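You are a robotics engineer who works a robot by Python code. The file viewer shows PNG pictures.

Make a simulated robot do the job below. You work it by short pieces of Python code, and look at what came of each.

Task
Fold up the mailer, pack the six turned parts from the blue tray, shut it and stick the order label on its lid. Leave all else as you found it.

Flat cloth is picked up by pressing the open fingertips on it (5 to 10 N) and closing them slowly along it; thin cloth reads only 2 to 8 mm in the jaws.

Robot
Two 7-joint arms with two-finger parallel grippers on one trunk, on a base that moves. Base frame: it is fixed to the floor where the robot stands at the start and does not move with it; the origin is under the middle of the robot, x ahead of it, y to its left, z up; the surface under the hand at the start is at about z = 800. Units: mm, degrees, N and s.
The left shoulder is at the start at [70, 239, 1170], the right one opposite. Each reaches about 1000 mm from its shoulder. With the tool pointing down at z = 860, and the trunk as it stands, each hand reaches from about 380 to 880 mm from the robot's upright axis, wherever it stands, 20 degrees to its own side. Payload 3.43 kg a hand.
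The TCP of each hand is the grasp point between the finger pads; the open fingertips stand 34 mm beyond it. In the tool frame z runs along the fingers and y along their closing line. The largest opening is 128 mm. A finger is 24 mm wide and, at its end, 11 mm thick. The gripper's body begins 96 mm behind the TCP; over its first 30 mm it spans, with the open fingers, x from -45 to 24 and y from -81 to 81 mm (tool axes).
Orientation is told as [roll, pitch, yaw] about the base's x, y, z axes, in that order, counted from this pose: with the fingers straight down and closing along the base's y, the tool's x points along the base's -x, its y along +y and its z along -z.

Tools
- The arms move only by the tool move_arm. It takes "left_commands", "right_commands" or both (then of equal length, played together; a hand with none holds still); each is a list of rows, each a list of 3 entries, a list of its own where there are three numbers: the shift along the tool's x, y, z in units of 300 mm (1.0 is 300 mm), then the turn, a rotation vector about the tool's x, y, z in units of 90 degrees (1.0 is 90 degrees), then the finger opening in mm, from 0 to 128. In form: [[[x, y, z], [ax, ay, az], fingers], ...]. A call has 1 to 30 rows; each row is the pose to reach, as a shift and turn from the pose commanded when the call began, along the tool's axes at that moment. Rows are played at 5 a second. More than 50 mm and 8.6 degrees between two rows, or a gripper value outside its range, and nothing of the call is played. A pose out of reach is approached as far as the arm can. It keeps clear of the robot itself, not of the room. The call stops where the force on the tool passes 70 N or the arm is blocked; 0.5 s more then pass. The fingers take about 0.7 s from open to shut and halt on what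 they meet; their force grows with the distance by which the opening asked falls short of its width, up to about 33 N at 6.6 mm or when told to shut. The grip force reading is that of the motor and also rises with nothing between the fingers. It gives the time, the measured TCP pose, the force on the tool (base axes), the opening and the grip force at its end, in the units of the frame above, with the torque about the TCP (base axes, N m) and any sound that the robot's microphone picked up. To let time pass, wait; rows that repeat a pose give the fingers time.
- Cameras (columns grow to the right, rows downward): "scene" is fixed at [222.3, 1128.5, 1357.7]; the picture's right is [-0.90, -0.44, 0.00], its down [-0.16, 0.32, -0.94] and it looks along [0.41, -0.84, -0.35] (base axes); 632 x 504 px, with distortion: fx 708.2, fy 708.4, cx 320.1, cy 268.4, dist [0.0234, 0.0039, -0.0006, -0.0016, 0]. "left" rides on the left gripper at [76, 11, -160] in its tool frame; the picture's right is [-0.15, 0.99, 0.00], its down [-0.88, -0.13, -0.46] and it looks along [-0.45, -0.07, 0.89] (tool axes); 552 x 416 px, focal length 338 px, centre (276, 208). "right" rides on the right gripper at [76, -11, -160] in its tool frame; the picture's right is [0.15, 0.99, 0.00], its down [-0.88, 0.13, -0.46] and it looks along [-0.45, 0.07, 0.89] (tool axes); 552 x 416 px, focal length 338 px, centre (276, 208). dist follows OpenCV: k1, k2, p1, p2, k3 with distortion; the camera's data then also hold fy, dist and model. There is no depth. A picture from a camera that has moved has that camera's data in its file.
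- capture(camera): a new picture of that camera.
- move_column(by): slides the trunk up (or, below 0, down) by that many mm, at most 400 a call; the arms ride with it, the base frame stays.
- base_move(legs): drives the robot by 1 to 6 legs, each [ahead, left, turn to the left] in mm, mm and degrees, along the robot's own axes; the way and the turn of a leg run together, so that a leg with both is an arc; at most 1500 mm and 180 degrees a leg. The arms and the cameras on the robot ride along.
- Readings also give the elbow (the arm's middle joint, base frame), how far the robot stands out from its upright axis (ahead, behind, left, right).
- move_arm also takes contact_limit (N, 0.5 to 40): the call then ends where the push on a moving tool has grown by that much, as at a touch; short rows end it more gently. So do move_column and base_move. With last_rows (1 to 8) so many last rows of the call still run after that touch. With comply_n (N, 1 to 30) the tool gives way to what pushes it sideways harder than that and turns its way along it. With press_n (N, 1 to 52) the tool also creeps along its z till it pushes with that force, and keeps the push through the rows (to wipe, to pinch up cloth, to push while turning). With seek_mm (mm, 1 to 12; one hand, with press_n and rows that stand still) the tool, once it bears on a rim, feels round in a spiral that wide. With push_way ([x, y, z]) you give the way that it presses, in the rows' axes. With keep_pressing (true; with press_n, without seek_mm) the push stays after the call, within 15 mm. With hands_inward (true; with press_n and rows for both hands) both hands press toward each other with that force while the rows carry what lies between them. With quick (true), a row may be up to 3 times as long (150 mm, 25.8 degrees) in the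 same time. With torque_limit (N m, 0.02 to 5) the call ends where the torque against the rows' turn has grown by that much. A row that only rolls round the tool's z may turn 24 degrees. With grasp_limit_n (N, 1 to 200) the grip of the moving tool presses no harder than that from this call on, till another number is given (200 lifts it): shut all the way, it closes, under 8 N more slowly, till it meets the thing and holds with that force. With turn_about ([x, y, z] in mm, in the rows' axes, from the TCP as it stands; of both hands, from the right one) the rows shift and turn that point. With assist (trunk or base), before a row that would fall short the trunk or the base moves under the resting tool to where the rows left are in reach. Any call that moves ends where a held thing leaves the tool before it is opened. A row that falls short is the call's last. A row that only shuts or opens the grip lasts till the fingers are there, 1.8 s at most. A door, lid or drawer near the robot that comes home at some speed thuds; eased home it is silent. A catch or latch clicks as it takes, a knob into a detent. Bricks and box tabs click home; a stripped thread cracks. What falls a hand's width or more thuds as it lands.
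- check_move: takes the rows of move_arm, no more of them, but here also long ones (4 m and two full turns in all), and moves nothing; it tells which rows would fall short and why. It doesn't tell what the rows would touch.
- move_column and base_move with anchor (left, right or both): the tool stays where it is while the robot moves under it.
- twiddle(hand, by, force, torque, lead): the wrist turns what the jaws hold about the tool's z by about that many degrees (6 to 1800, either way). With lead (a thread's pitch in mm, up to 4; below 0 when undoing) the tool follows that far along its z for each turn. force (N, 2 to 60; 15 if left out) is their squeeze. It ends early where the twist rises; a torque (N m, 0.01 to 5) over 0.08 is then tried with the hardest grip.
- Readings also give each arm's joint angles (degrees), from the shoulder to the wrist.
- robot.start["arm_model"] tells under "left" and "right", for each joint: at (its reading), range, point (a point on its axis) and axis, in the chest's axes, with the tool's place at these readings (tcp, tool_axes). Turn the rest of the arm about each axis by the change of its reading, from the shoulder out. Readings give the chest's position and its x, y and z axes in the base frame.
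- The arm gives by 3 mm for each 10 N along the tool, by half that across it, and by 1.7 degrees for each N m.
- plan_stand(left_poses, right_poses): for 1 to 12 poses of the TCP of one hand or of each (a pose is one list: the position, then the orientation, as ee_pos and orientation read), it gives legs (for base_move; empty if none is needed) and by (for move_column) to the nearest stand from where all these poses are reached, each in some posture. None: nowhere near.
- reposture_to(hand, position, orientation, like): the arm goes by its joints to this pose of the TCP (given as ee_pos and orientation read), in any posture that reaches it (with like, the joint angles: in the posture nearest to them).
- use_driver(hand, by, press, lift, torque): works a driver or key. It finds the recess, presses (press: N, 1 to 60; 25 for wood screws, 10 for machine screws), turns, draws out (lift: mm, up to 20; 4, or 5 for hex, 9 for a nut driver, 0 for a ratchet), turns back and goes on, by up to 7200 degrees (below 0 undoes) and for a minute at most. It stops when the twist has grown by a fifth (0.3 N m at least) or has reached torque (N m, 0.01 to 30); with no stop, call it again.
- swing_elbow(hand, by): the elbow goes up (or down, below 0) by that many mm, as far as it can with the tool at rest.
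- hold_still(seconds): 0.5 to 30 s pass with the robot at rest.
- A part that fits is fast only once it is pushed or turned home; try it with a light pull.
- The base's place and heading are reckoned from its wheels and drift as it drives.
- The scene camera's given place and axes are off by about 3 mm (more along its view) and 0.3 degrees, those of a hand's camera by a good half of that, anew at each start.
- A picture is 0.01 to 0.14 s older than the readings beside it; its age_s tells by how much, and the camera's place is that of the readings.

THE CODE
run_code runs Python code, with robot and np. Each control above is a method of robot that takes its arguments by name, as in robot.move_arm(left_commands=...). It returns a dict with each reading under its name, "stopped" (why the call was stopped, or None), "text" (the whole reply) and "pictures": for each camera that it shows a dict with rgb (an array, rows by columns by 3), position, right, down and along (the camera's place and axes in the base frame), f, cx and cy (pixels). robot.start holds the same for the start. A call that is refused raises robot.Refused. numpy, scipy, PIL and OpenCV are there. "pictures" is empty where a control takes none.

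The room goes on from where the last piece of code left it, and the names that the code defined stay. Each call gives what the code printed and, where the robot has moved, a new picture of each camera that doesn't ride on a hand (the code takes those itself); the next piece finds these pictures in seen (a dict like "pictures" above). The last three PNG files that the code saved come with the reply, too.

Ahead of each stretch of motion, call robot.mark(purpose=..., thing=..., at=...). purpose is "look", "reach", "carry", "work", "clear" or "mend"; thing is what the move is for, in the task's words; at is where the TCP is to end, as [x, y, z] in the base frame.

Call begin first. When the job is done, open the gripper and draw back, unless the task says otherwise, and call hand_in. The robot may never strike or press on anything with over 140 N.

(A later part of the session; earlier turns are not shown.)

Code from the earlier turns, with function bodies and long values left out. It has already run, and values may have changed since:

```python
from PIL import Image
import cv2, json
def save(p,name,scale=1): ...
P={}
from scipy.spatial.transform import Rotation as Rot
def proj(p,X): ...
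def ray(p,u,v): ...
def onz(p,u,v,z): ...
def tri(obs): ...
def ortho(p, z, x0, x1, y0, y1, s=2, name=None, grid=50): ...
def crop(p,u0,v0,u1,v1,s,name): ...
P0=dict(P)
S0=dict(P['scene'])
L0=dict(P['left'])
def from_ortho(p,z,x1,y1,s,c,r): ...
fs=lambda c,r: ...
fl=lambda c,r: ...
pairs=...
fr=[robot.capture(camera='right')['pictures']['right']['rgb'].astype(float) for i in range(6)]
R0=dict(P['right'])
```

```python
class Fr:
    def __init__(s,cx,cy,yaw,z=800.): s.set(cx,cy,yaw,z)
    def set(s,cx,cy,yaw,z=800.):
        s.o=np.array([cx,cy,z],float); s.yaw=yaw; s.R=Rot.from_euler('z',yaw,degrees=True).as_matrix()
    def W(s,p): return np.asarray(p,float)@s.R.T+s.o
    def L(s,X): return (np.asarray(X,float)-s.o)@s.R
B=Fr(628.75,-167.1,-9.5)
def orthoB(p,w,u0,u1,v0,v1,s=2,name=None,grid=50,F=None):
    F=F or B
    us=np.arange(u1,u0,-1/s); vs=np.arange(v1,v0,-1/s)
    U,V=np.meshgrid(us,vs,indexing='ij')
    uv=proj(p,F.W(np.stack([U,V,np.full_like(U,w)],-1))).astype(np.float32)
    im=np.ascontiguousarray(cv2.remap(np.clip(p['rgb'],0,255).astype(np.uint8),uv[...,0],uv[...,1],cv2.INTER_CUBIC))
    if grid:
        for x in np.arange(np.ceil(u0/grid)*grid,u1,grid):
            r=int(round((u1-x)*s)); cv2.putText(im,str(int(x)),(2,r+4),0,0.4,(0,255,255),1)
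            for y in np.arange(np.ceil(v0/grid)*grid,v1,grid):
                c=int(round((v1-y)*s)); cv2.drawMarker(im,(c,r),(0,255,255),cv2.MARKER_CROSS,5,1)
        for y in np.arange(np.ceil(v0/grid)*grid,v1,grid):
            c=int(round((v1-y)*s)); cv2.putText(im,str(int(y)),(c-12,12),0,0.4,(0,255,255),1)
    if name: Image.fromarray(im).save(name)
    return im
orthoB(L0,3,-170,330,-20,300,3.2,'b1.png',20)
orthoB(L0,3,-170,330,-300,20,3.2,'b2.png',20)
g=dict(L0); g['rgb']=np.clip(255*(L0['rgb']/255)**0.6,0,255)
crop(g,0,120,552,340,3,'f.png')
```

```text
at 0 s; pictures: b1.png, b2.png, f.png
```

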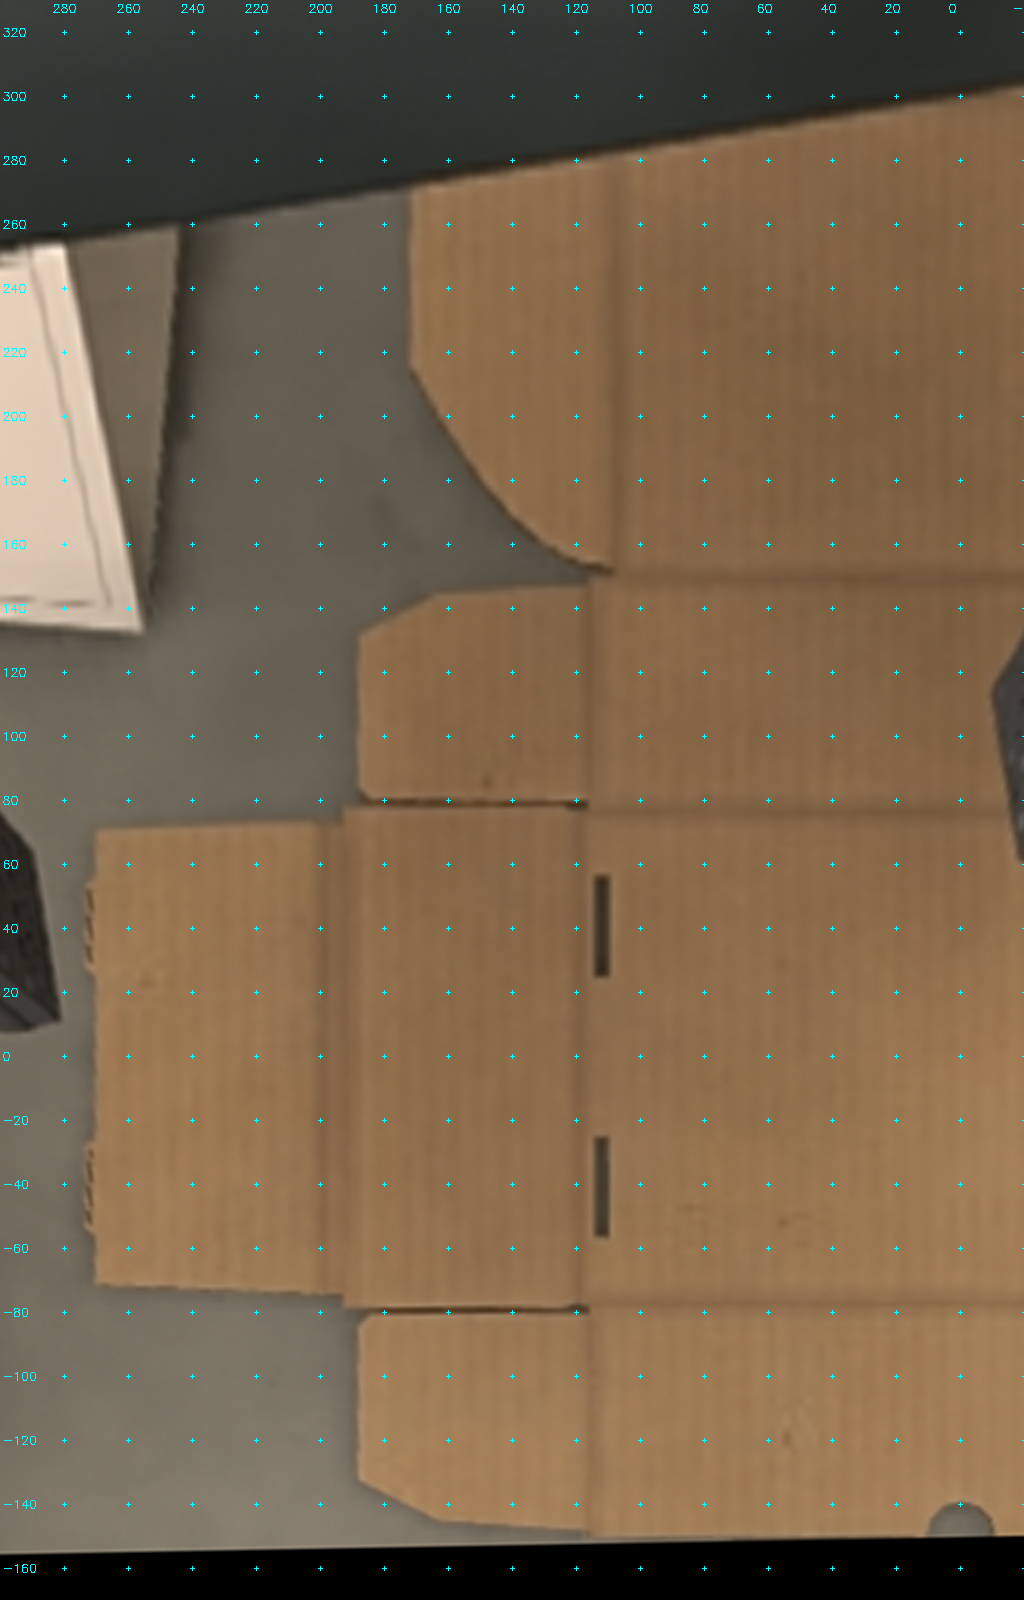

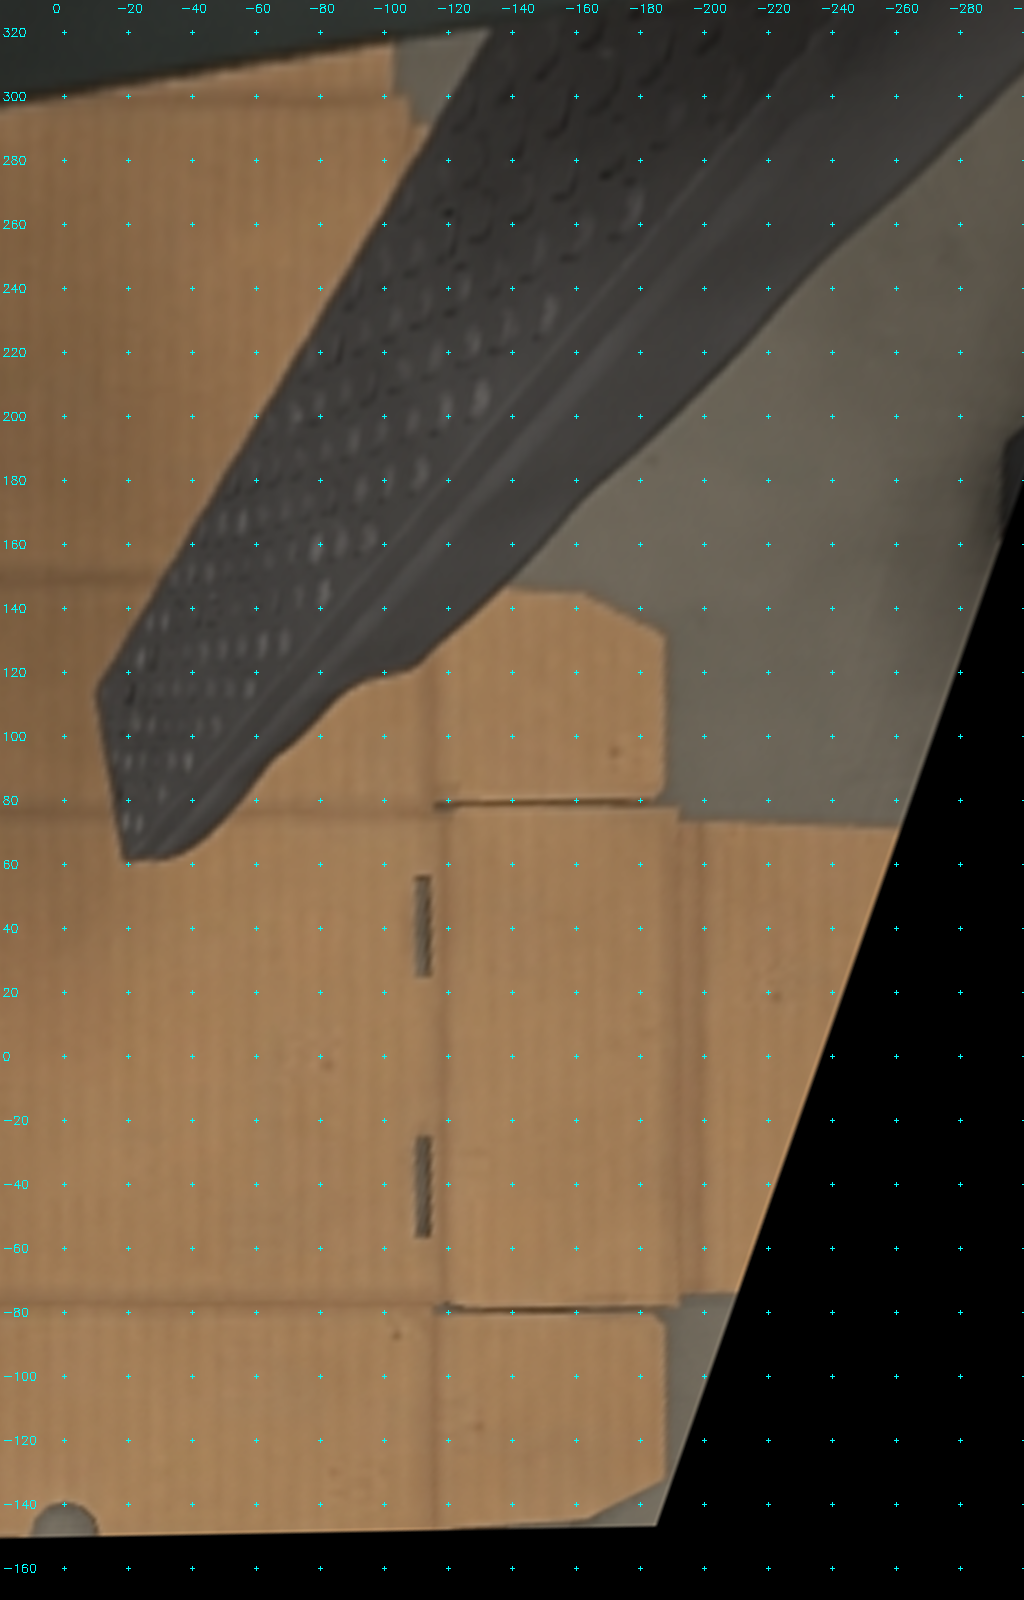

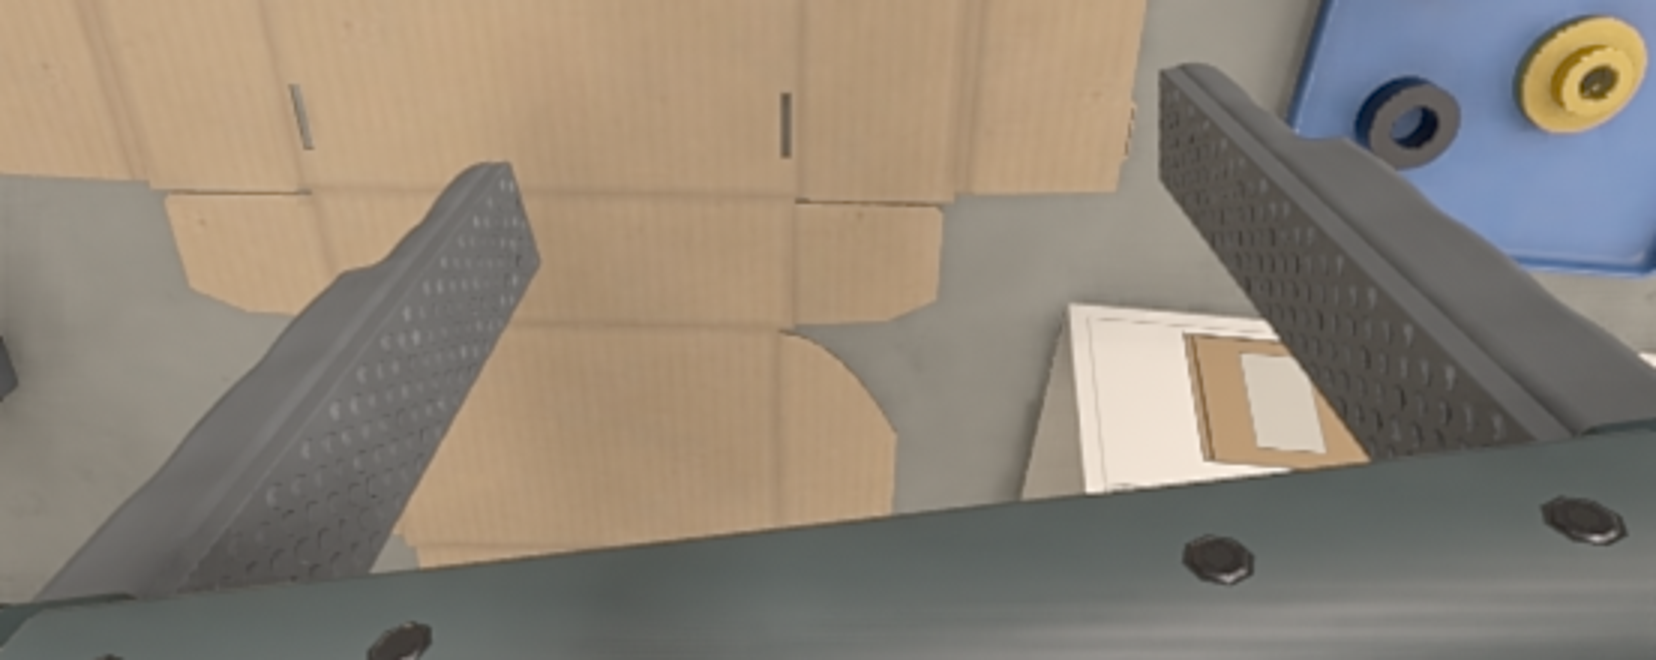

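```python
def drawpts(p,polys,box,s,name,col=(0,255,255)):
    u0,v0,u1,v1=box
    im=Image.fromarray(np.clip(p['rgb'],0,255).astype(np.uint8)).crop(box); im=im.resize((int(im.width*s),int(im.height*s)),Image.BICUBIC)
    im=np.array(im)
    for pl in polys:
        pl=np.atleast_2d(pl)
        q=((proj(p,pl)-[u0,v0]+0.5)*s-0.5)
        if len(q)==1: cv2.drawMarker(im,tuple(np.round(q[0]).astype(int).tolist()),(255,0,255),cv2.MARKER_CROSS,9,1)
        else: cv2.polylines(im,[np.round(q*16).astype(np.int32)],False,col,1,cv2.LINE_AA,4)
    Image.fromarray(im).save(name); return im
crop(S0,260,180,530,360,6,'sc.png')
crop(S0,370,130,450,210,10,'sc2.png')
Rd=np.diag([-1.,1,-1])
def ori2R(o): return Rot.from_euler('xyz',o,degrees=True).as_matrix()@Rd
def R2ori(R): return Rot.from_matrix(R@Rd).as_euler('xyz',degrees=True)
R=ori2R(robot.start['left_orientation']);p=np.array(robot.start['left_ee_pos'])
for x in(-12,12):
  for y in (64,75,-64,-75): print(x,y,proj(S0,p+R@[x,y,34]).round(1), proj(L0,p+R@[x,y,34]).round(1))
```

```text
-12 64 [392.9 191.6] [384.3 178. ]
-12 75 [390.6 193.1] [402.5 175.5]
-12 -64 [417.6 175.9] [182.7 205.1]
-12 -75 [419.6 174.7] [166.1 207.4]
12 64 [406.5 193.1] [384.2 140.1]
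12 75 [404.2 194.7] [403.4 137.4]
12 -64 [430.3 177.2] [172.  170.4]
12 -75 [432.1 175.9] [154.6 172.8]
at 0 s; pictures: sc.png, sc2.png
```

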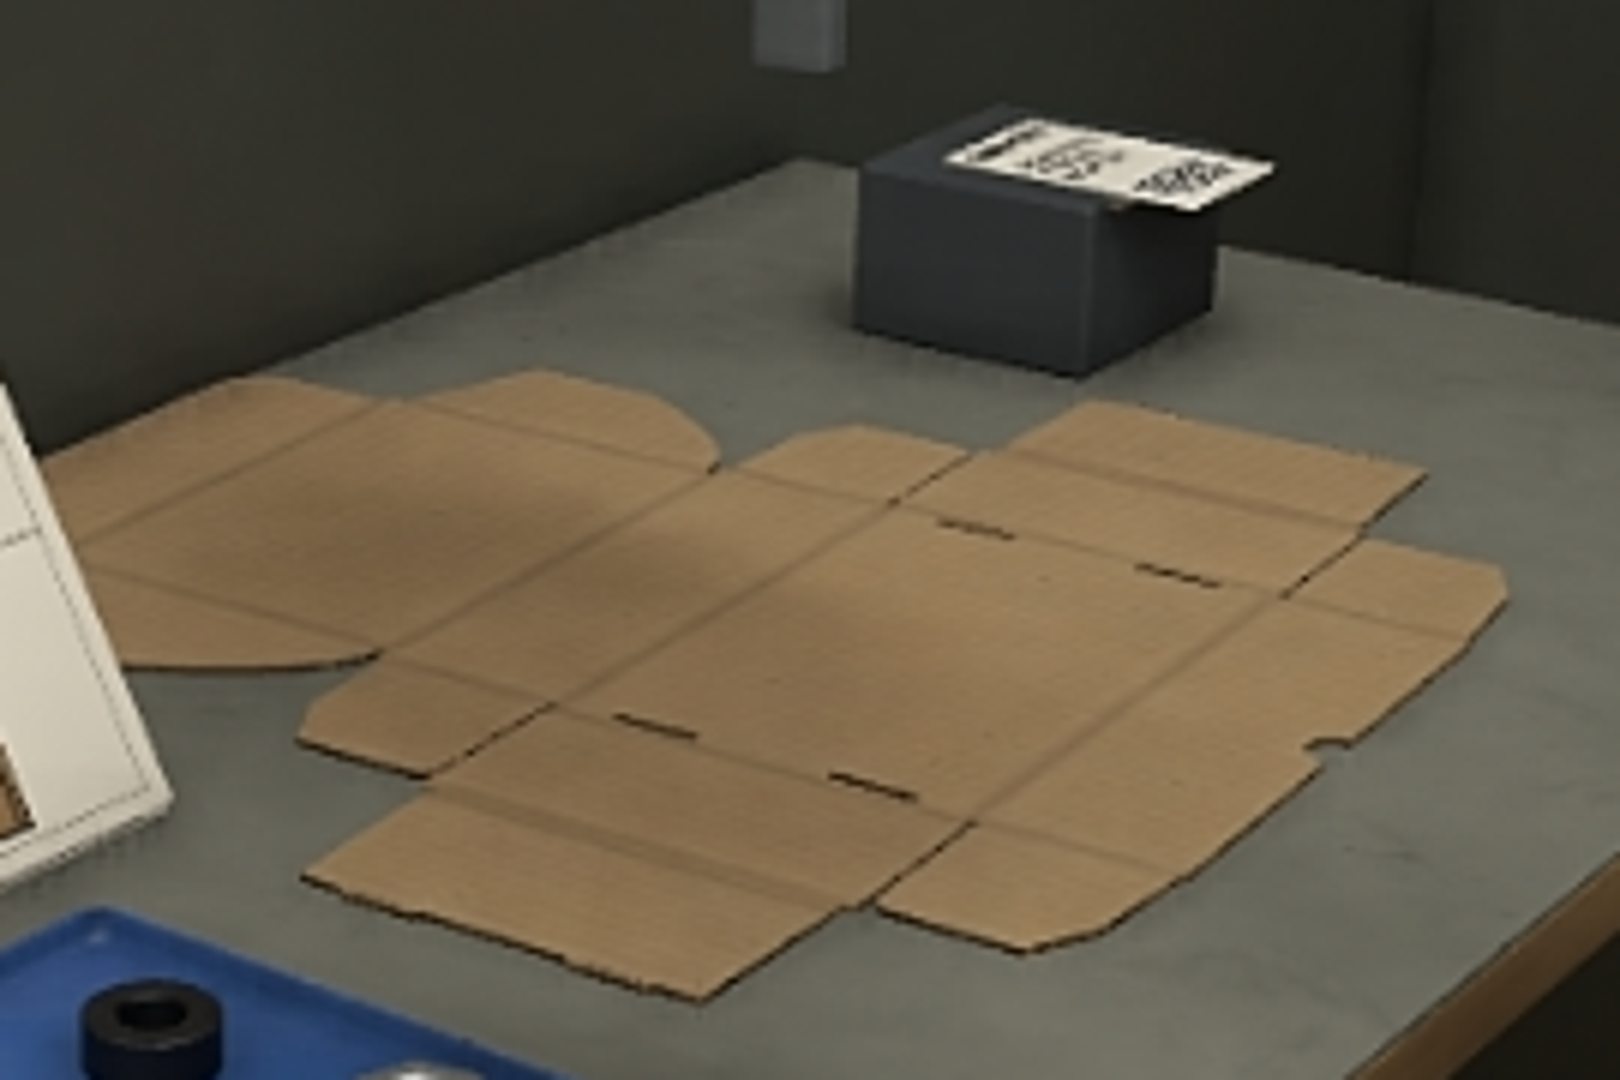

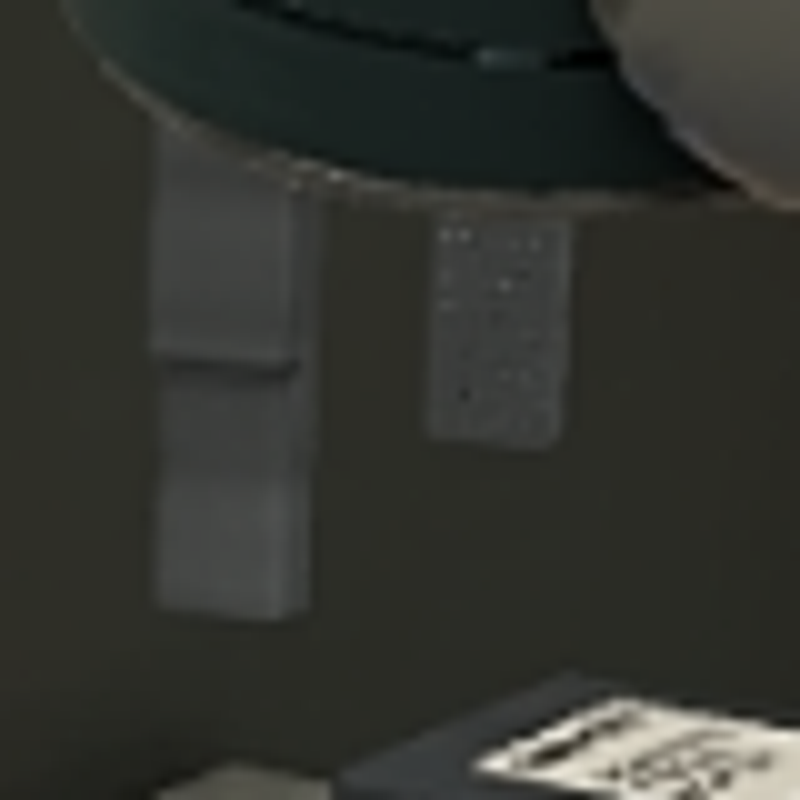

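```python
from scipy.optimize import least_squares
z6=lambda c,r:(260+(c+.5)/6-.5,180+(r+.5)/6-.5)
obs=[((40.6,112),(656,726)),((-40.6,112),(873,786)),((40.6,-112),(977,529)),((-40.6,-112),(1178,575)),((71,270.5),(302,873)),((-71,270.5),(702,996)),((71,-270.5),(1092,399)),((-71,-270.5),(1427,469)),((-132,188),(1026,948)),((132,188),(298,736)),((-132,-188),(1498,567)),((151,108),(381,652))]
Xs=[B.W([a[0],a[1],3]) for a,b in obs]; Us=[z6(*b) for a,b in obs]
for q,uv in [((-12,-64,34),(412.3,173.3)),((12,-64,34),(425.3,174.2)),((12,64,34),(400.4,190.5)),((-12,74,34),(385.2,190.2))]:
    Xs.append(p+R@q);Us.append(uv)
Xs=np.array(Xs);Us=np.array(Us)
def adj(pc,x):
    q=dict(pc); D=Rot.from_rotvec(np.radians(x[3:6])).as_matrix()
    q['position']=P0['scene']['position']+x[:3]
    for k in('right','down','along'): q[k]=D@P0['scene'][k]
    return q
f=lambda x: np.r_[((proj(adj(S0,x),Xs)-Us)/0.4).ravel(),x[:3]/4,x[3:]/0.4]
sol=least_squares(f,np.zeros(6)); XS=sol.x; print(XS.round(2)); print((proj(adj(S0,XS),Xs)-Us).round(1).tolist())
def scene(n=4):
    fr=[robot.capture(camera='scene')['pictures']['scene'] for i in range(n)]
    q=adj(fr[0],XS); q['rgb']=np.mean([a['rgb'].astype(float) for a in fr],0); return q
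def cam(c,n=3):
    if c=='scene': return scene(n)
    fr=[robot.capture(camera=c)['pictures'][c] for i in range(n)]
    q=dict(fr[-1]); q['rgb']=np.mean([a['rgb'].astype(float) for a in fr],0); return q
S0=adj(S0,XS)
orthoB(S0,3,-320,450,-620,750,1.15,'sb.png',50)
# label block
for nm,(c,r) in dict(b1=(855,326),b2=(1080,378),b3=(1214,306)).items(): print(nm,B.L(onz(S0,*z6(c,r),800)).round(1))
b2=onz(S0,*z6(1080,378),800)
for h in (60,65,70,75): print(h,(proj(S0,b2+[0,0,h])-[260,180]+.5)*6)
```

```text
[ 1.08  4.41  0.18  0.08  0.27 -0.53]
[[0.1, 0.1], [0.4, -0.1], [-0.4, -0.0], [-0.1, 0.1], [-0.6, -0.0], [-0.1, 0.2], [-0.3, -0.0], [0.2, 0.1], [0.0, -0.1], [-0.5, 0.2], [0.7, 0.0], [1.1, -0.7], [-0.4, -0.0], [-0.8, 0.4], [0.5, -0.1], [0.1, -0.0]]
b1 [ 197.7 -306.5    0. ]
b2 [  89.6 -299.9    0. ]
b3 [  85.7 -420.9    0. ]
60 [1090.35853537  237.52450682]
65 [1091.16479888  225.61069601]
70 [1091.97292852  213.67160456]
75 [1092.78293176  201.70713837]
at 0 s; pictures: sb.png
```

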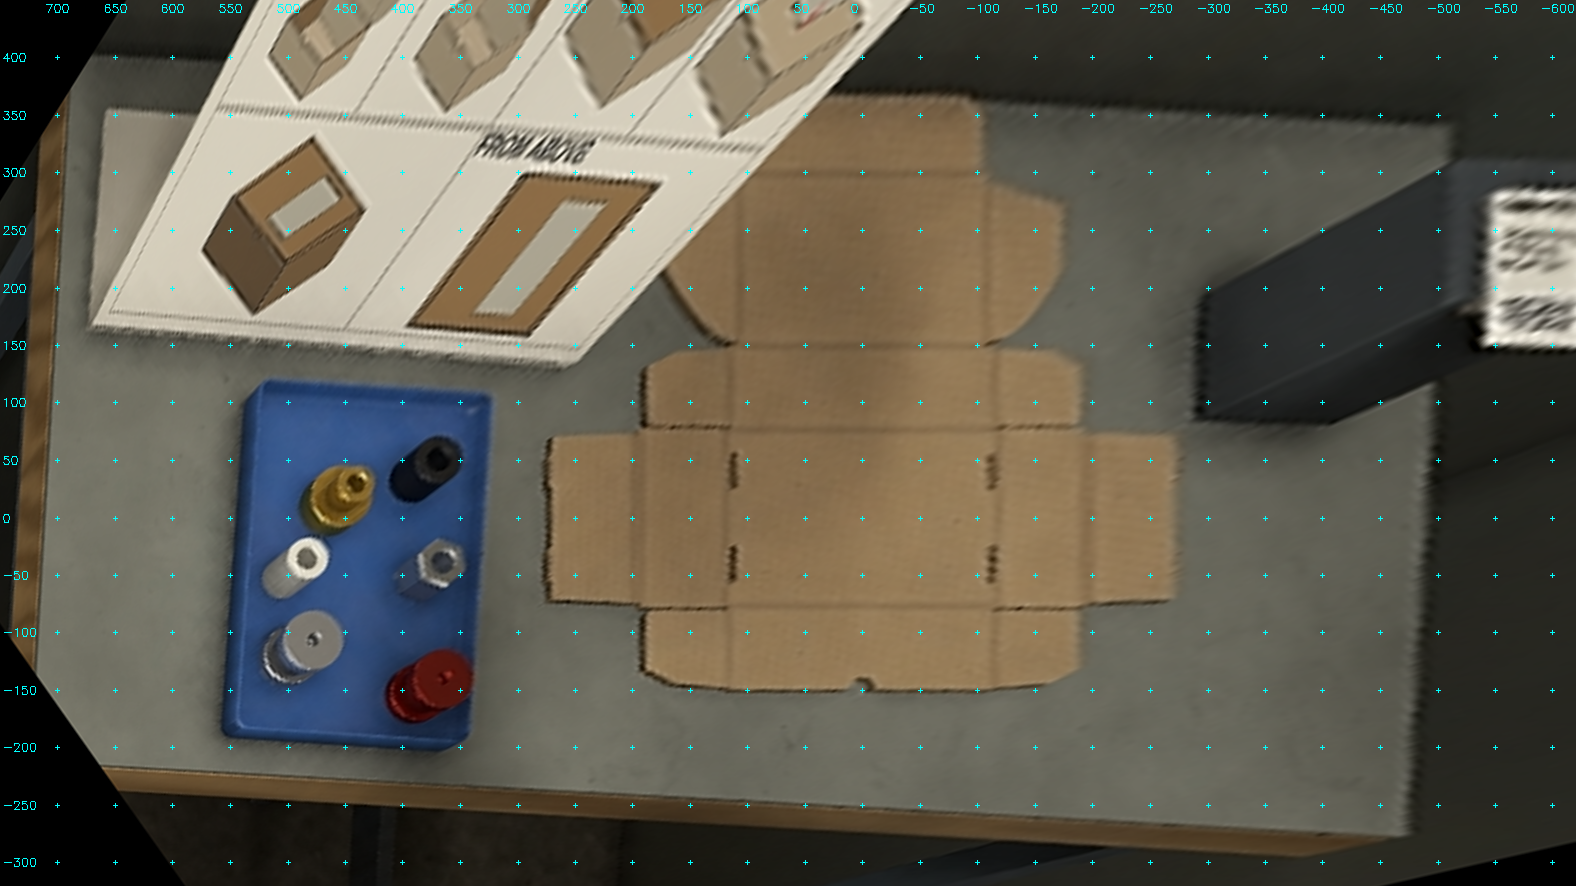

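```python
from scipy.spatial.transform import Slerp
from scipy.interpolate import PchipInterpolator
ST=dict(robot.start)
def upd(r):
    global ST
    ST={**ST,**{k:v for k,v in r.items() if k not in('pictures',)}}
def meas(h): return np.array(ST[h+'_ee_pos'],float), ori2R(ST[h+'_orientation'])
def frc(h): return np.array(ST[h+'_ft_force'],float)
OPEN={'left':128.,'right':128.}
def cmdpose(h):
    p,R=meas(h); F=frc(h)
    if np.linalg.norm(F)>2.5:
        Ft=R.T@F; p=p-R@(Ft*[.15,.15,.3])
        T=np.array(ST[h+'_torque']); R=Rot.from_rotvec(-np.radians(1.7)*T).as_matrix()@R
    return p,R
def rx(a): return Rot.from_euler('x',a,degrees=True).as_matrix()
def ry(a): return Rot.from_euler('y',a,degrees=True).as_matrix()
def rz(a): return Rot.from_euler('z',a,degrees=True).as_matrix()
def TR(yaw=0,lu=0,lv=0,F=None):
    # tool rotation: yaw in box frame; hand leans toward +u by lu, toward +v by lv
    F=F or B
    return F.R@ry(lu)@rx(-lv)@rz(yaw)@Rd
def K(pt,R,op,tp=(0,0,34),F=None):
    # keyframe with tool point tp at box point pt
    F=F or B
    return (F.W(pt)-R@np.asarray(tp,float),R,float(op))
def tip(h,tp=(0,0,34),F=None):
    p,R=meas(h); return (F or B).L(p+R@np.asarray(tp,float))
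def ang(Ra,Rb): return np.degrees(Rot.from_matrix(Ra.T@Rb).magnitude())
def path(h,keys,n=None,vmax=40,wmax=7.5,start=None,ease=True):
    s0=start or (*cmdpose(h),OPEN[h]); ks=[s0]+list(keys)
    d=[max(np.linalg.norm(b[0]-a[0])/vmax,ang(a[1],b[1])/wmax,abs(a[2]-b[2])/40,0.02) for a,b in zip(ks,ks[1:])]
    t=np.r_[0,np.cumsum(d)]
    fp=PchipInterpolator(t,np.array([k[0] for k in ks])); sl=Slerp(t,Rot.from_matrix([k[1] for k in ks]))
    N=n or max(1,int(np.ceil(t[-1]))+(1 if ease and t[-1]>2 else 0))
    while True:
        w=np.ones(N)
        if ease and N>2: w[0]=w[-1]=0.55
        ts=np.minimum(np.cumsum(w)/w.sum()*t[-1],t[-1])
        out=[(fp(x),sl(x).as_matrix(),float(np.interp(x,t,[k[2] for k in ks]))) for x in ts]
        al=[s0]+out
        if all(np.linalg.norm(b[0]-a[0])<49 and ang(a[1],b[1])<8.4 for a,b in zip(al,al[1:])): return out
        N+=1
def rows(h,poses,base=None):
    p0,R0=base or cmdpose(h)
    return [[(R0.T@(p-p0)/300).tolist(),(Rot.from_matrix(R0.T@R).as_rotvec()/(np.pi/2)).tolist(),float(np.clip(o,0,128))] for p,R,o in poses]
def rep(r,hs=('left','right')):
    for h in hs:
        print(h,'tip',tip(h).round(1),'F(uvw)',(frc(h)@B.R).round(1),'T',(np.array(ST[h+'_torque'])@B.R).round(2),'op',ST[h+'_opening'],'g',ST[h+'_grasp_force'],'q',np.round(ST[h+'_joint angles']).astype(int).tolist())
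    ex=[l for l in r['text'].split('\n') if not l.startswith(('left_','right_','t:','trunk travel','robot x','stands out','chest'))]
    print(' t',r.get('t'),'stopped:',r['stopped'],ex)
def play(left=None,right=None,quiet=False,**kw):
    a={}; ps={'left':left,'right':right}
    n=max(len(v) for v in ps.values() if v)
    for h,v in ps.items():
        if v: ps[h]=list(v)+[v[-1]]*(n-len(v))
    base={h:cmdpose(h) for h in ps}
    for i in range(0,n,30):
        a={h+'_commands':rows(h,v[i:i+30],base[h]) for h,v in ps.items() if v}
        r=robot.move_arm(**a,**kw); upd(r)
        for h,v in ps.items():
            if v: OPEN[h]=v[min(i+29,n-1)][2]; base[h]=v[min(i+29,n-1)][:2]
        if r['stopped']: break
    if not quiet: rep(r,[h for h in ps if ps[h]])
    return r
def both(lk,rk,**kw):
    n=max(len(path('left',lk,**kw)),len(path('right',rk,**kw)))
    while True:
        a,b=path('left',lk,n,**kw),path('right',rk,n,**kw)
        if len(a)==len(b): return a,b
        n=max(len(a),len(b))
def chk(left=None,right=None):
    a={}
    if left: a['left_commands']=rows('left',left)
    if right: a['right_commands']=rows('right',right)
    r=robot.check_move(**a); print(r['text']); return r
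RL=TR(0,0,35); RR=TR(-90,-3,0)
PADM=(0,-64,34)
lk=[K((0,35,60),RL,0),K((0,22,14),RL,0)]
rk=[K((-165,-90,110),RR,128,PADM),K((-156,-60,25),RR,128,PADM)]
a,b=both(lk,rk); print(len(a)); r=chk(a,b); print(r.keys())
```

```text
17
every row is in reach
dict_keys(['stopped', 'text', 'every row is in reach', 'pictures'])
at 0 s; pictures: scene
```

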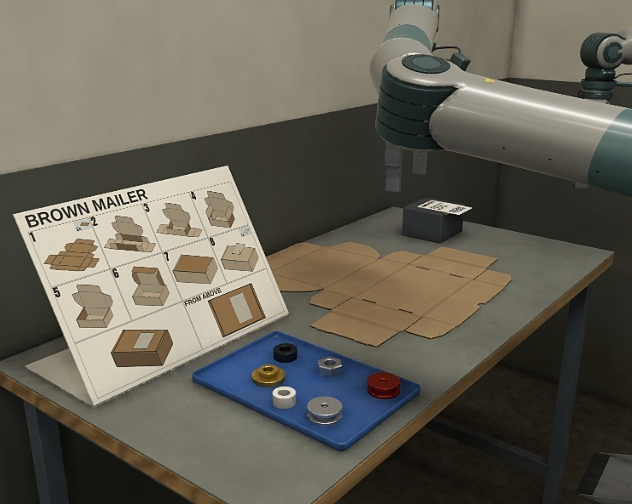

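```python
def mark(purpose,thing,k): robot.mark(purpose=purpose,thing=thing,at=[round(float(x),1) for x in (k[0] if isinstance(k,tuple) else k)])
mark('reach','mailer',rk[-1])
r=play(a,b)
Rc=cam('right');Lc=cam('left')
save(Rc,'r.png',2);save(Lc,'l.png',2)
orthoB(Rc,3,-200,50,-200,100,3.5,'ob.png',20);
```

```text
left tip [ 0.1 23.4 13.9] F(uvw) [ 0.6 -0.2 -0.2] T [-0.02 -0.02  0.02] op 0.0 g 24.9 q [68, 11, -75, 77, -91, 68, -132]
right tip [-93.9 -62.7  30.4] F(uvw) [ 0.5 -0.2 -0.3] T [ 0.01  0.   -0.01] op 127.9 g 0.0 q [-64, 147, 41, 120, -90, 51, -2]
 t 4.8 stopped: None ["left joints allow a turn about the tool's z of: [40.0, -300.0]", "right joints allow a turn about the tool's z of: [170.0, -170.0]"]
at 5 s; pictures: scene, r.png, l.png, ob.png
```

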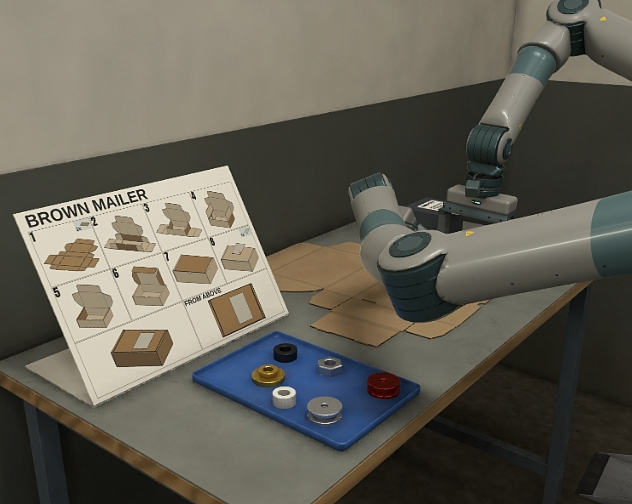

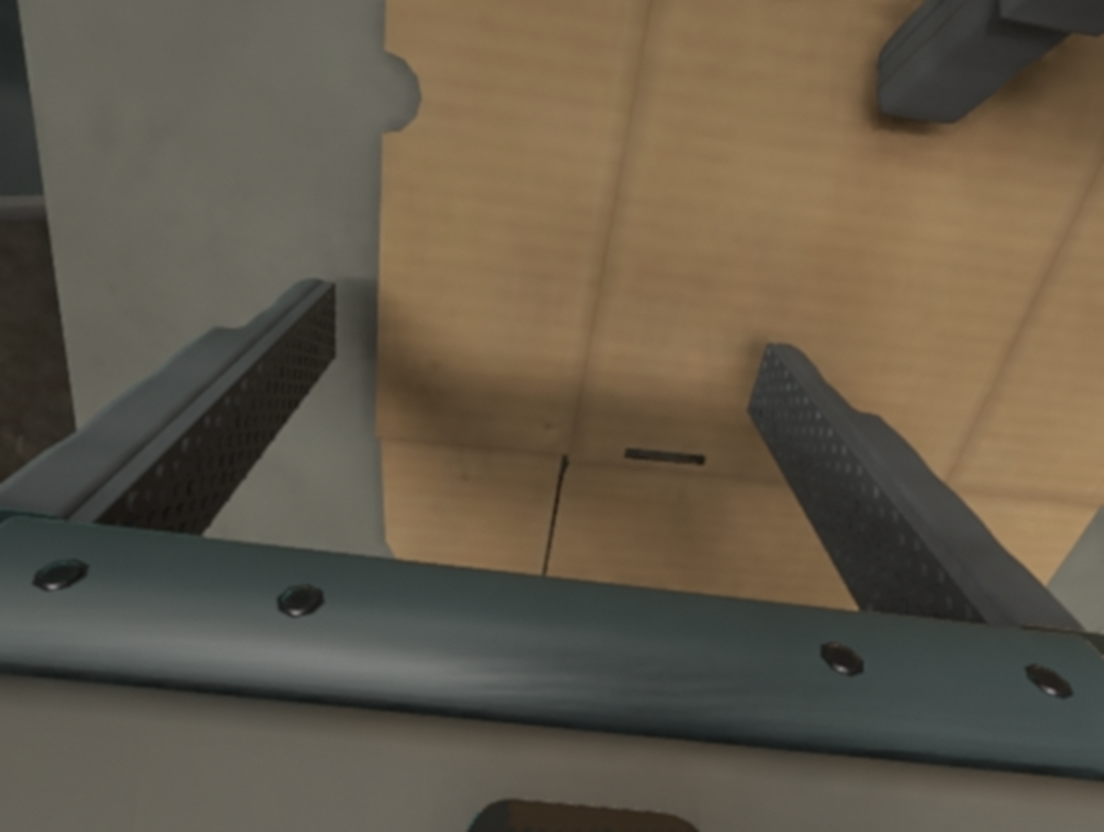

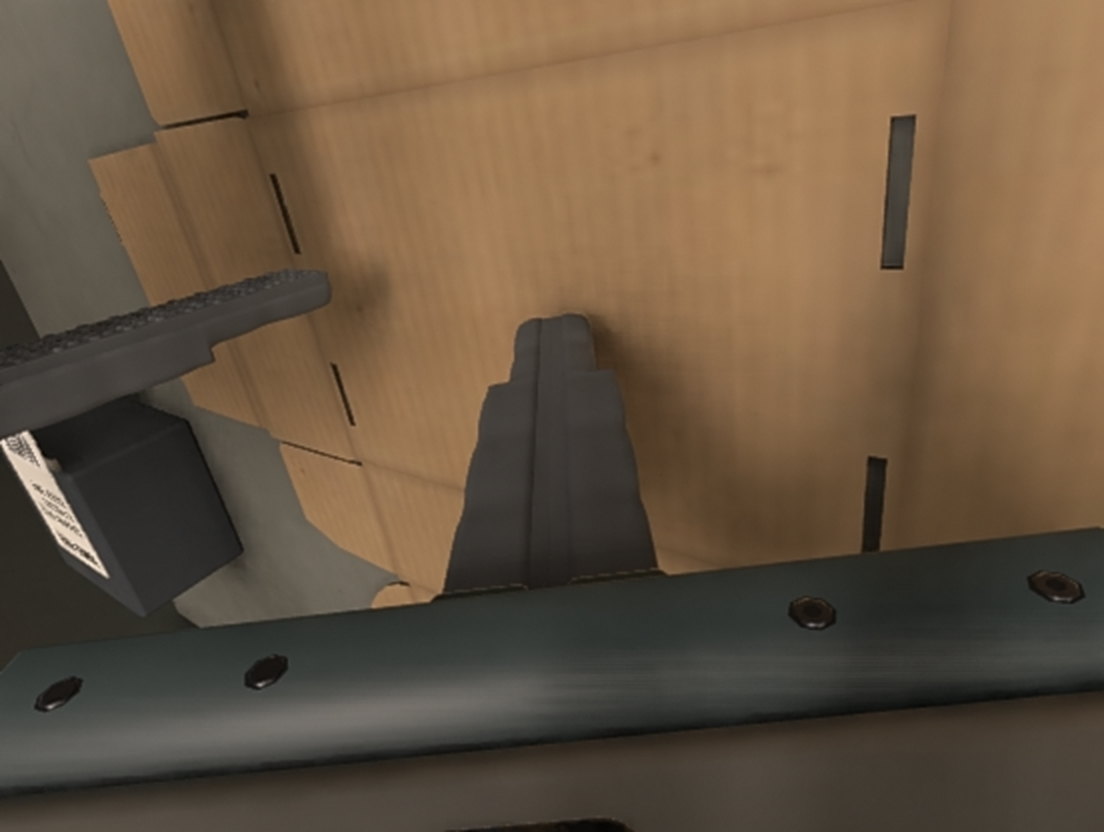

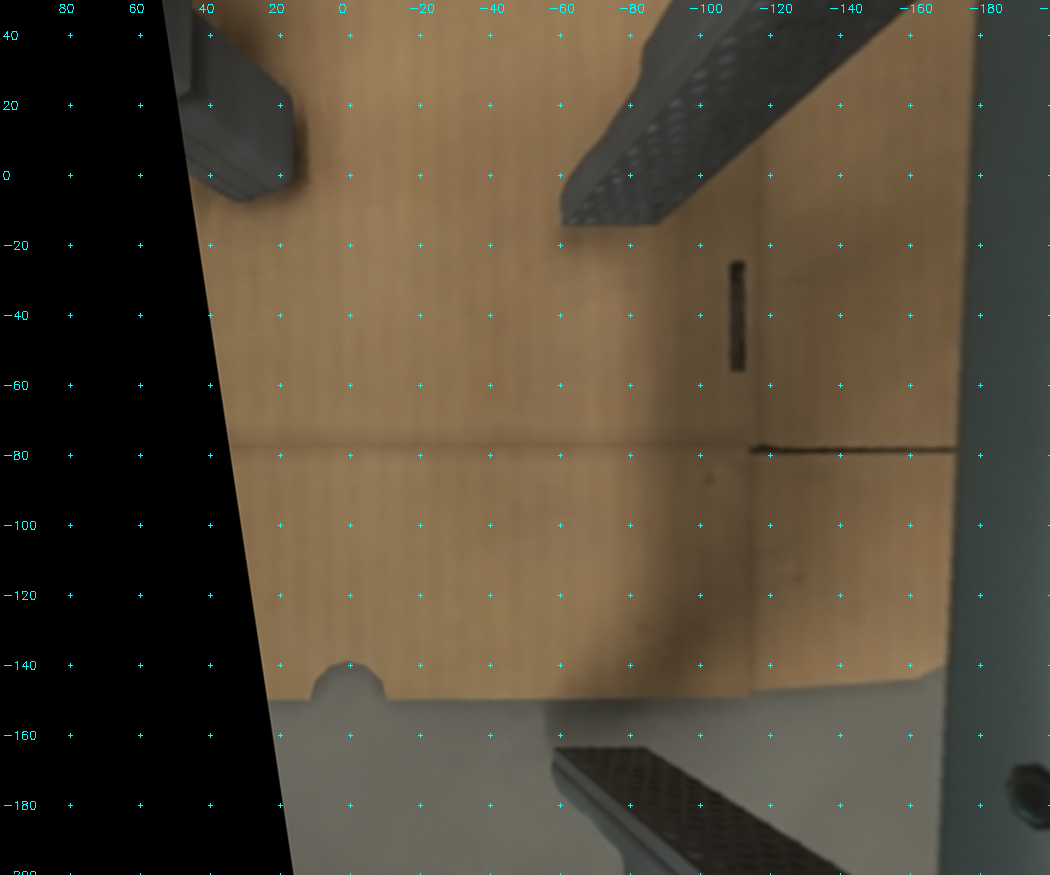

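```python
def wayof(h,d):
    return (cmdpose(h)[1].T@(B.R@np.asarray(d,float))).tolist()
def still(h,n=3,op=None): 
    p,R=cmdpose(h); return [(p,R,OPEN[h] if op is None else op)]*n
mark('work','mailer base (hold down)',meas('left')[0]-[0,0,6])
r=play(left=still('left',4),press_n=18,push_way=wayof('left',(0,0,-1)),keep_pressing=True)
print(tip('left',(0,11,34)).round(1))
k=K((-153.5,-60,-4),RR,128,PADM)
mark('reach','mailer front wall',k)
r=play(right=path('right',[K((-153.5,-60,8),RR,128,PADM),k],vmax=9,ease=False),contact_limit=3)
print(tip('right',PADM).round(1),ST['right_orientation'],ST['right_elbow']); rep(r,['left'])
```

```text
left tip [ 1.6 22.6  7.4] F(uvw) [-3.7  1.1 17. ] T [-0.17  0.1  -0.05] op 0.0 g 25.1 q [68, 11, -75, 76, -91, 67, -133]
 t 5.7 stopped: None ["left joints allow a turn about the tool's z of: [30.0, -300.0]"]
[ 1.6 31.6  1. ]
right tip [-88.8 -60.9  15.6] F(uvw) [-0.2  0.7  0. ] T [-0.04  0.01 -0.01] op 127.9 g 0.0 q [-66, 146, 42, 119, -91, 51, -2]
 t 7.5 stopped: None ['right hand out of reach, approached as far as the arm can: row 3 (row 3: joint 1, 2 at its end (1 is at the shoulder); short by 10.0 mm and 0.0 degrees)', "right joints allow a turn about the tool's z of: [170.0, -170.0]"]
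[-152.7  -60.9   12.4] [2.9, 0.3, -99.5] [418.9, -459.9, 1297.4]
left tip [ 1.5 22.6  7.2] F(uvw) [-4.   2.5 17.3] T [-0.13  0.13 -0.04] op 0.0 g 24.3 q [68, 11, -75, 76, -90, 67, -133]
 t 7.5 stopped: None ['right hand out of reach, approached as far as the arm can: row 3 (row 3: joint 1, 2 at its end (1 is at the shoulder); short by 10.0 mm and 0.0 degrees)', "right joints allow a turn about the tool's z of: [170.0, -170.0]"]
at 8 s; pictures: scene
```

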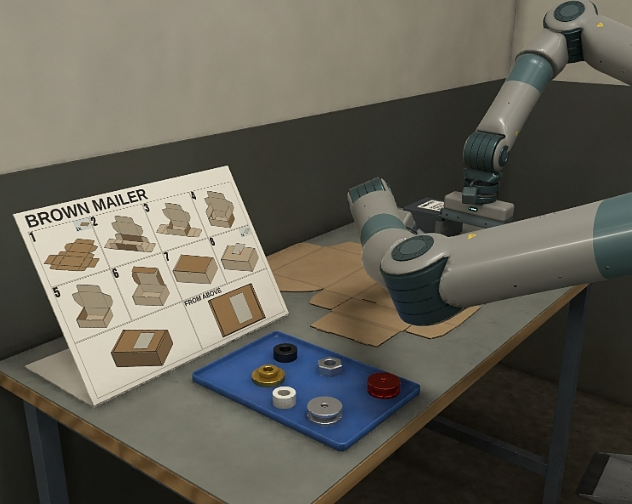

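```python
AM=robot.start['arm_model']
def fk(h,q,chest=None):
    m=AM[h]; T=np.eye(4); pts=[]
    for i in range(7):
        a=np.array(m['axis'][i]);a=a/np.linalg.norm(a); p=np.array(m['point'][i])
        pts.append((T@np.r_[p,1])[:3])
        Ri=Rot.from_rotvec(a*np.radians(q[i]-m['at'][i])).as_matrix(); A=np.eye(4);A[:3,:3]=Ri;A[:3,3]=p-Ri@p; T=T@A
    c=np.array(ST['chest position'] if chest is None else chest); C=np.array(ST['chest axes']).T
    return c+C@(T@np.r_[m['tcp'],1])[:3], C@T[:3,:3]@np.array(m['tool_axes']).T, c+np.array(pts)@C.T
def ik(h,p,R,q0,wq=0.02,elz=None,chest=None):
    rg=np.array(AM[h]['range']); q0=np.clip(q0,rg[:,0]+1,rg[:,1]-1)
    def f(q):
        a,b,pts=fk(h,q,chest); e=[a-p,Rot.from_matrix(b@R.T).as_rotvec()*300,wq*(q-q0)]
        if elz is not None: e.append([(pts[3][2]-elz)*0.05])
        return np.concatenate(e)
    s=least_squares(f,q0,bounds=(rg[:,0],rg[:,1])); return s.x,np.linalg.norm(s.fun[:6])
print(fk('right',ST['right_joint angles'])[0].round(1),ST['right_ee_pos'],ST['chest position'],fk('left',ST['left_joint angles'])[2].round(0),ST['left_elbow'])
k=K((-156,-60,25),RR,128,PADM)
for ez in (950,1000,1050,1100,1150,1200,1250):
    q,e=ik('right',k[0],k[1],np.array([50,30,-60,110,-60,60,0.]),elz=ez); print(ez,q.round(0),round(e,1),fk('right',q)[2][3].round(0))
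```

```text
[ 526.7 -211.1  853. ] [529.4, -212.4, 849.6] [2.6, -1.5, 1170.8] [[  69.  164. 1171.]
 [  69.  240. 1171.]
 [ 185.  265. 1123.]
 [ 467.  292. 1017.]
 [ 546.  211. 1012.]
 [ 657.   12. 1030.]
 [ 651.  -20.  985.]] [465.6, 287.8, 1017.7]
950 [  51.   37.  -49.  119. -115.  115.  -16.] 0.0 [ 359. -477.  962.]
1000 [  57.   41.  -59.  119. -111.  108.  -13.] 0.0 [ 367. -498. 1002.]
1050 [  67.   44.  -71.  119. -107.   99.  -10.] 0.0 [ 376. -514. 1051.]
1100 [  76.   45.  -85.  119. -103.   90.   -8.] 0.0 [ 384. -521. 1099.]
1150 [  87.   45.  -98.  119. -100.   82.   -6.] 0.0 [ 392. -520. 1148.]
1200 [  96.   43. -111.  119.  -97.   73.   -4.] 0.0 [ 400. -511. 1197.]
1250 [ 105.   40. -123.  119.  -94.   64.   -4.] 0.0 [ 407. -493. 1247.]
at 8 s; pictures: none, as the robot has not moved
```

```python
qnow=np.array(ST['right_joint angles'])
kend=K((-158,-64,70),RR,128,PADM)
qe,e=ik('right',kend[0],kend[1],np.array([76,45,-85,119,-103,90,-8.]),elz=1100);print(qe.round(0),kend[0])
for mid in ([440,-330,930],[400,-380,940],[380,-420,950]):
    q=qnow.copy()
    for s in np.linspace(0,1,8): q,e=ik('right',meas('right')[0]*(1-s)+s*np.array(mid),RR,q)
    pts=np.array([fk('right',q*(1-s)+s*qe)[0] for s in np.linspace(0,1,11)])
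    A=np.array(mid,float);Bb=kend[0]; d=Bb-A
    tt=np.clip((pts-A)@d/(d@d),0,1); dev=np.linalg.norm(pts-A-np.outer(tt,d),axis=1)
    print(mid,q.round(0),round(e,1),'dev',dev.max().round(0),'minz',pts[:,2].min().round(0)); print(pts.round(0).tolist())
```

```text
[  76.   46.  -76.  120. -100.   98.   -8.] [ 523.63458099 -214.39963783  907.30290538]
[440, -330, 930] [-46. 125.  32. 134. -89.  59. -14.] 0.0 dev 148.0 minz 855.0
[[440.0, -330.0, 930.0], [436.0, -402.0, 945.0], [422.0, -450.0, 944.0], [408.0, -473.0, 928.0], [403.0, -471.0, 903.0], [410.0, -445.0, 878.0], [428.0, -404.0, 861.0], [451.0, -353.0, 855.0], [477.0, -300.0, 862.0], [501.0, -252.0, 880.0], [524.0, -214.0, 907.0]]
[400, -380, 940] [-36. 113.  25. 138. -89.  67. -21.] 0.0 dev 76.0 minz 859.0
[[400.0, -380.0, 940.0], [395.0, -420.0, 938.0], [389.0, -442.0, 927.0], [388.0, -445.0, 908.0], [395.0, -431.0, 888.0], [409.0, -403.0, 870.0], [430.0, -366.0, 860.0], [454.0, -323.0, 859.0], [477.0, -280.0, 867.0], [501.0, -243.0, 884.0], [524.0, -214.0, 907.0]]
[380, -420, 950] [-27. 100.  23. 137. -89.  79. -29.] 0.0 dev 67.0 minz 867.0
[[380.0, -420.0, 950.0], [377.0, -436.0, 937.0], [379.0, -438.0, 920.0], [386.0, -427.0, 901.0], [399.0, -405.0, 885.0], [417.0, -375.0, 873.0], [438.0, -339.0, 867.0], [460.0, -302.0, 868.0], [481.0, -267.0, 876.0], [503.0, -237.0, 889.0], [524.0, -214.0, 907.0]]
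at 8 s; pictures: none, as the robot has not moved
```

```python
kend=K((-158,-64,80),RR,128,PADM)
mark('mend','right arm posture, to reach the mailer',kend)
r=play(right=path('right',[(meas('right')[0]+[-25,-30,50],RR,128),(np.array([405,-375,950.]),RR,128)]))
r=robot.reposture_to(hand='right',position=kend[0].tolist(),orientation=R2ori(kend[1]).tolist(),like=qe.tolist()); upd(r); rep(r); print(ST['right_elbow'])
```

```text
right tip [-185.9 -240.3  116.9] F(uvw) [0.5 0.2 1.1] T [-0.03 -0.    0.01] op 127.9 g 0.0 q [-37, 113, 29, 138, -88, 69, -19]
 t 10.3 stopped: None ["right joints allow a turn about the tool's z of: [190.0, -150.0]"]
left tip [ 1.7 22.5  7.2] F(uvw) [-4.   2.  16.8] T [-0.17  0.08 -0.08] op 0.0 g 24.4 q [68, 11, -75, 76, -90, 67, -133]
right tip [-93.1 -65.2  83.6] F(uvw) [-0.2 -0.  -0.9] T [0.01 0.01 0.01] op 127.9 g 0.0 q [77, 46, -76, 121, -98, 98, -7]
 t 16.3 stopped: None []
[386.2, -527.2, 1104.5]
at 16 s; pictures: scene
```

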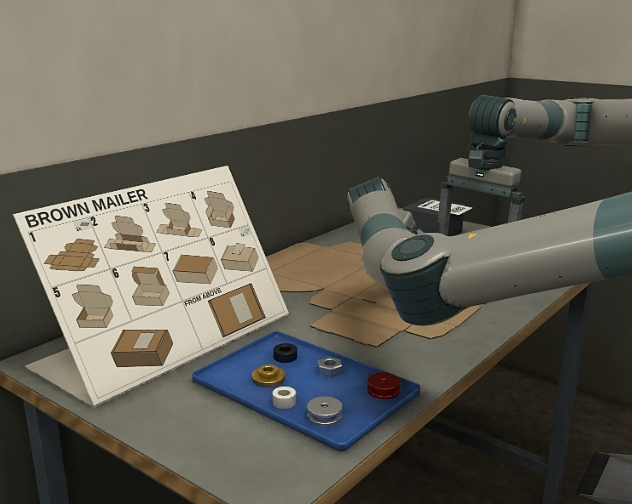

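```python
k=K((-154,-60,-4),RR,128,PADM)
mark('reach','mailer front wall',k)
r=play(right=path('right',[K((-154,-60,8),RR,128,PADM)]),quiet=True)
r=play(right=path('right',[k],vmax=3,ease=False),contact_limit=2.5)
print(tip('right',PADM).round(1),ST['right_orientation'],ST['right_elbow']); rep(r,['left'])
Rc=cam('right');save(Rc,'r.png',2)
orthoB(Rc,3,-200,50,-200,100,3.5,'ob.png',20);
```

```text
right tip [-91.7 -60.5   4.7] F(uvw) [-0.3  0.5  0. ] T [0.01 0.01 0.05] op 127.9 g 0.0 q [70, 45, -80, 119, -108, 93, -8]
 t 18.7 stopped: stopped in row 4 (right hand): the force on the tool changed by as much as was asked; the commanded pose now lies on the row's line, as far along as the tool got ["right joints allow a turn about the tool's z of: [190.0, -160.0]", "stopped in row 4 (right hand): the force on the tool changed by as much as was asked; the commanded pose now lies on the row's line, as far along as the tool got"]
[-155.6  -60.6    1.3] [3.1, -0.2, -99.4] [378.9, -519.7, 1064.9]
left tip [ 1.8 22.6  7.2] F(uvw) [-2.8  1.9 17. ] T [-0.15  0.08 -0.07] op 0.0 g 24.3 q [68, 11, -75, 76, -90, 67, -133]
 t 18.7 stopped: stopped in row 4 (right hand): the force on the tool changed by as much as was asked; the commanded pose now lies on the row's line, as far along as the tool got ["right joints allow a turn about the tool's z of: [190.0, -160.0]", "stopped in row 4 (right hand): the force on the tool changed by as much as was asked; the commanded pose now lies on the row's line, as far along as the tool got"]
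at 19 s; pictures: scene, r.png, ob.png
```

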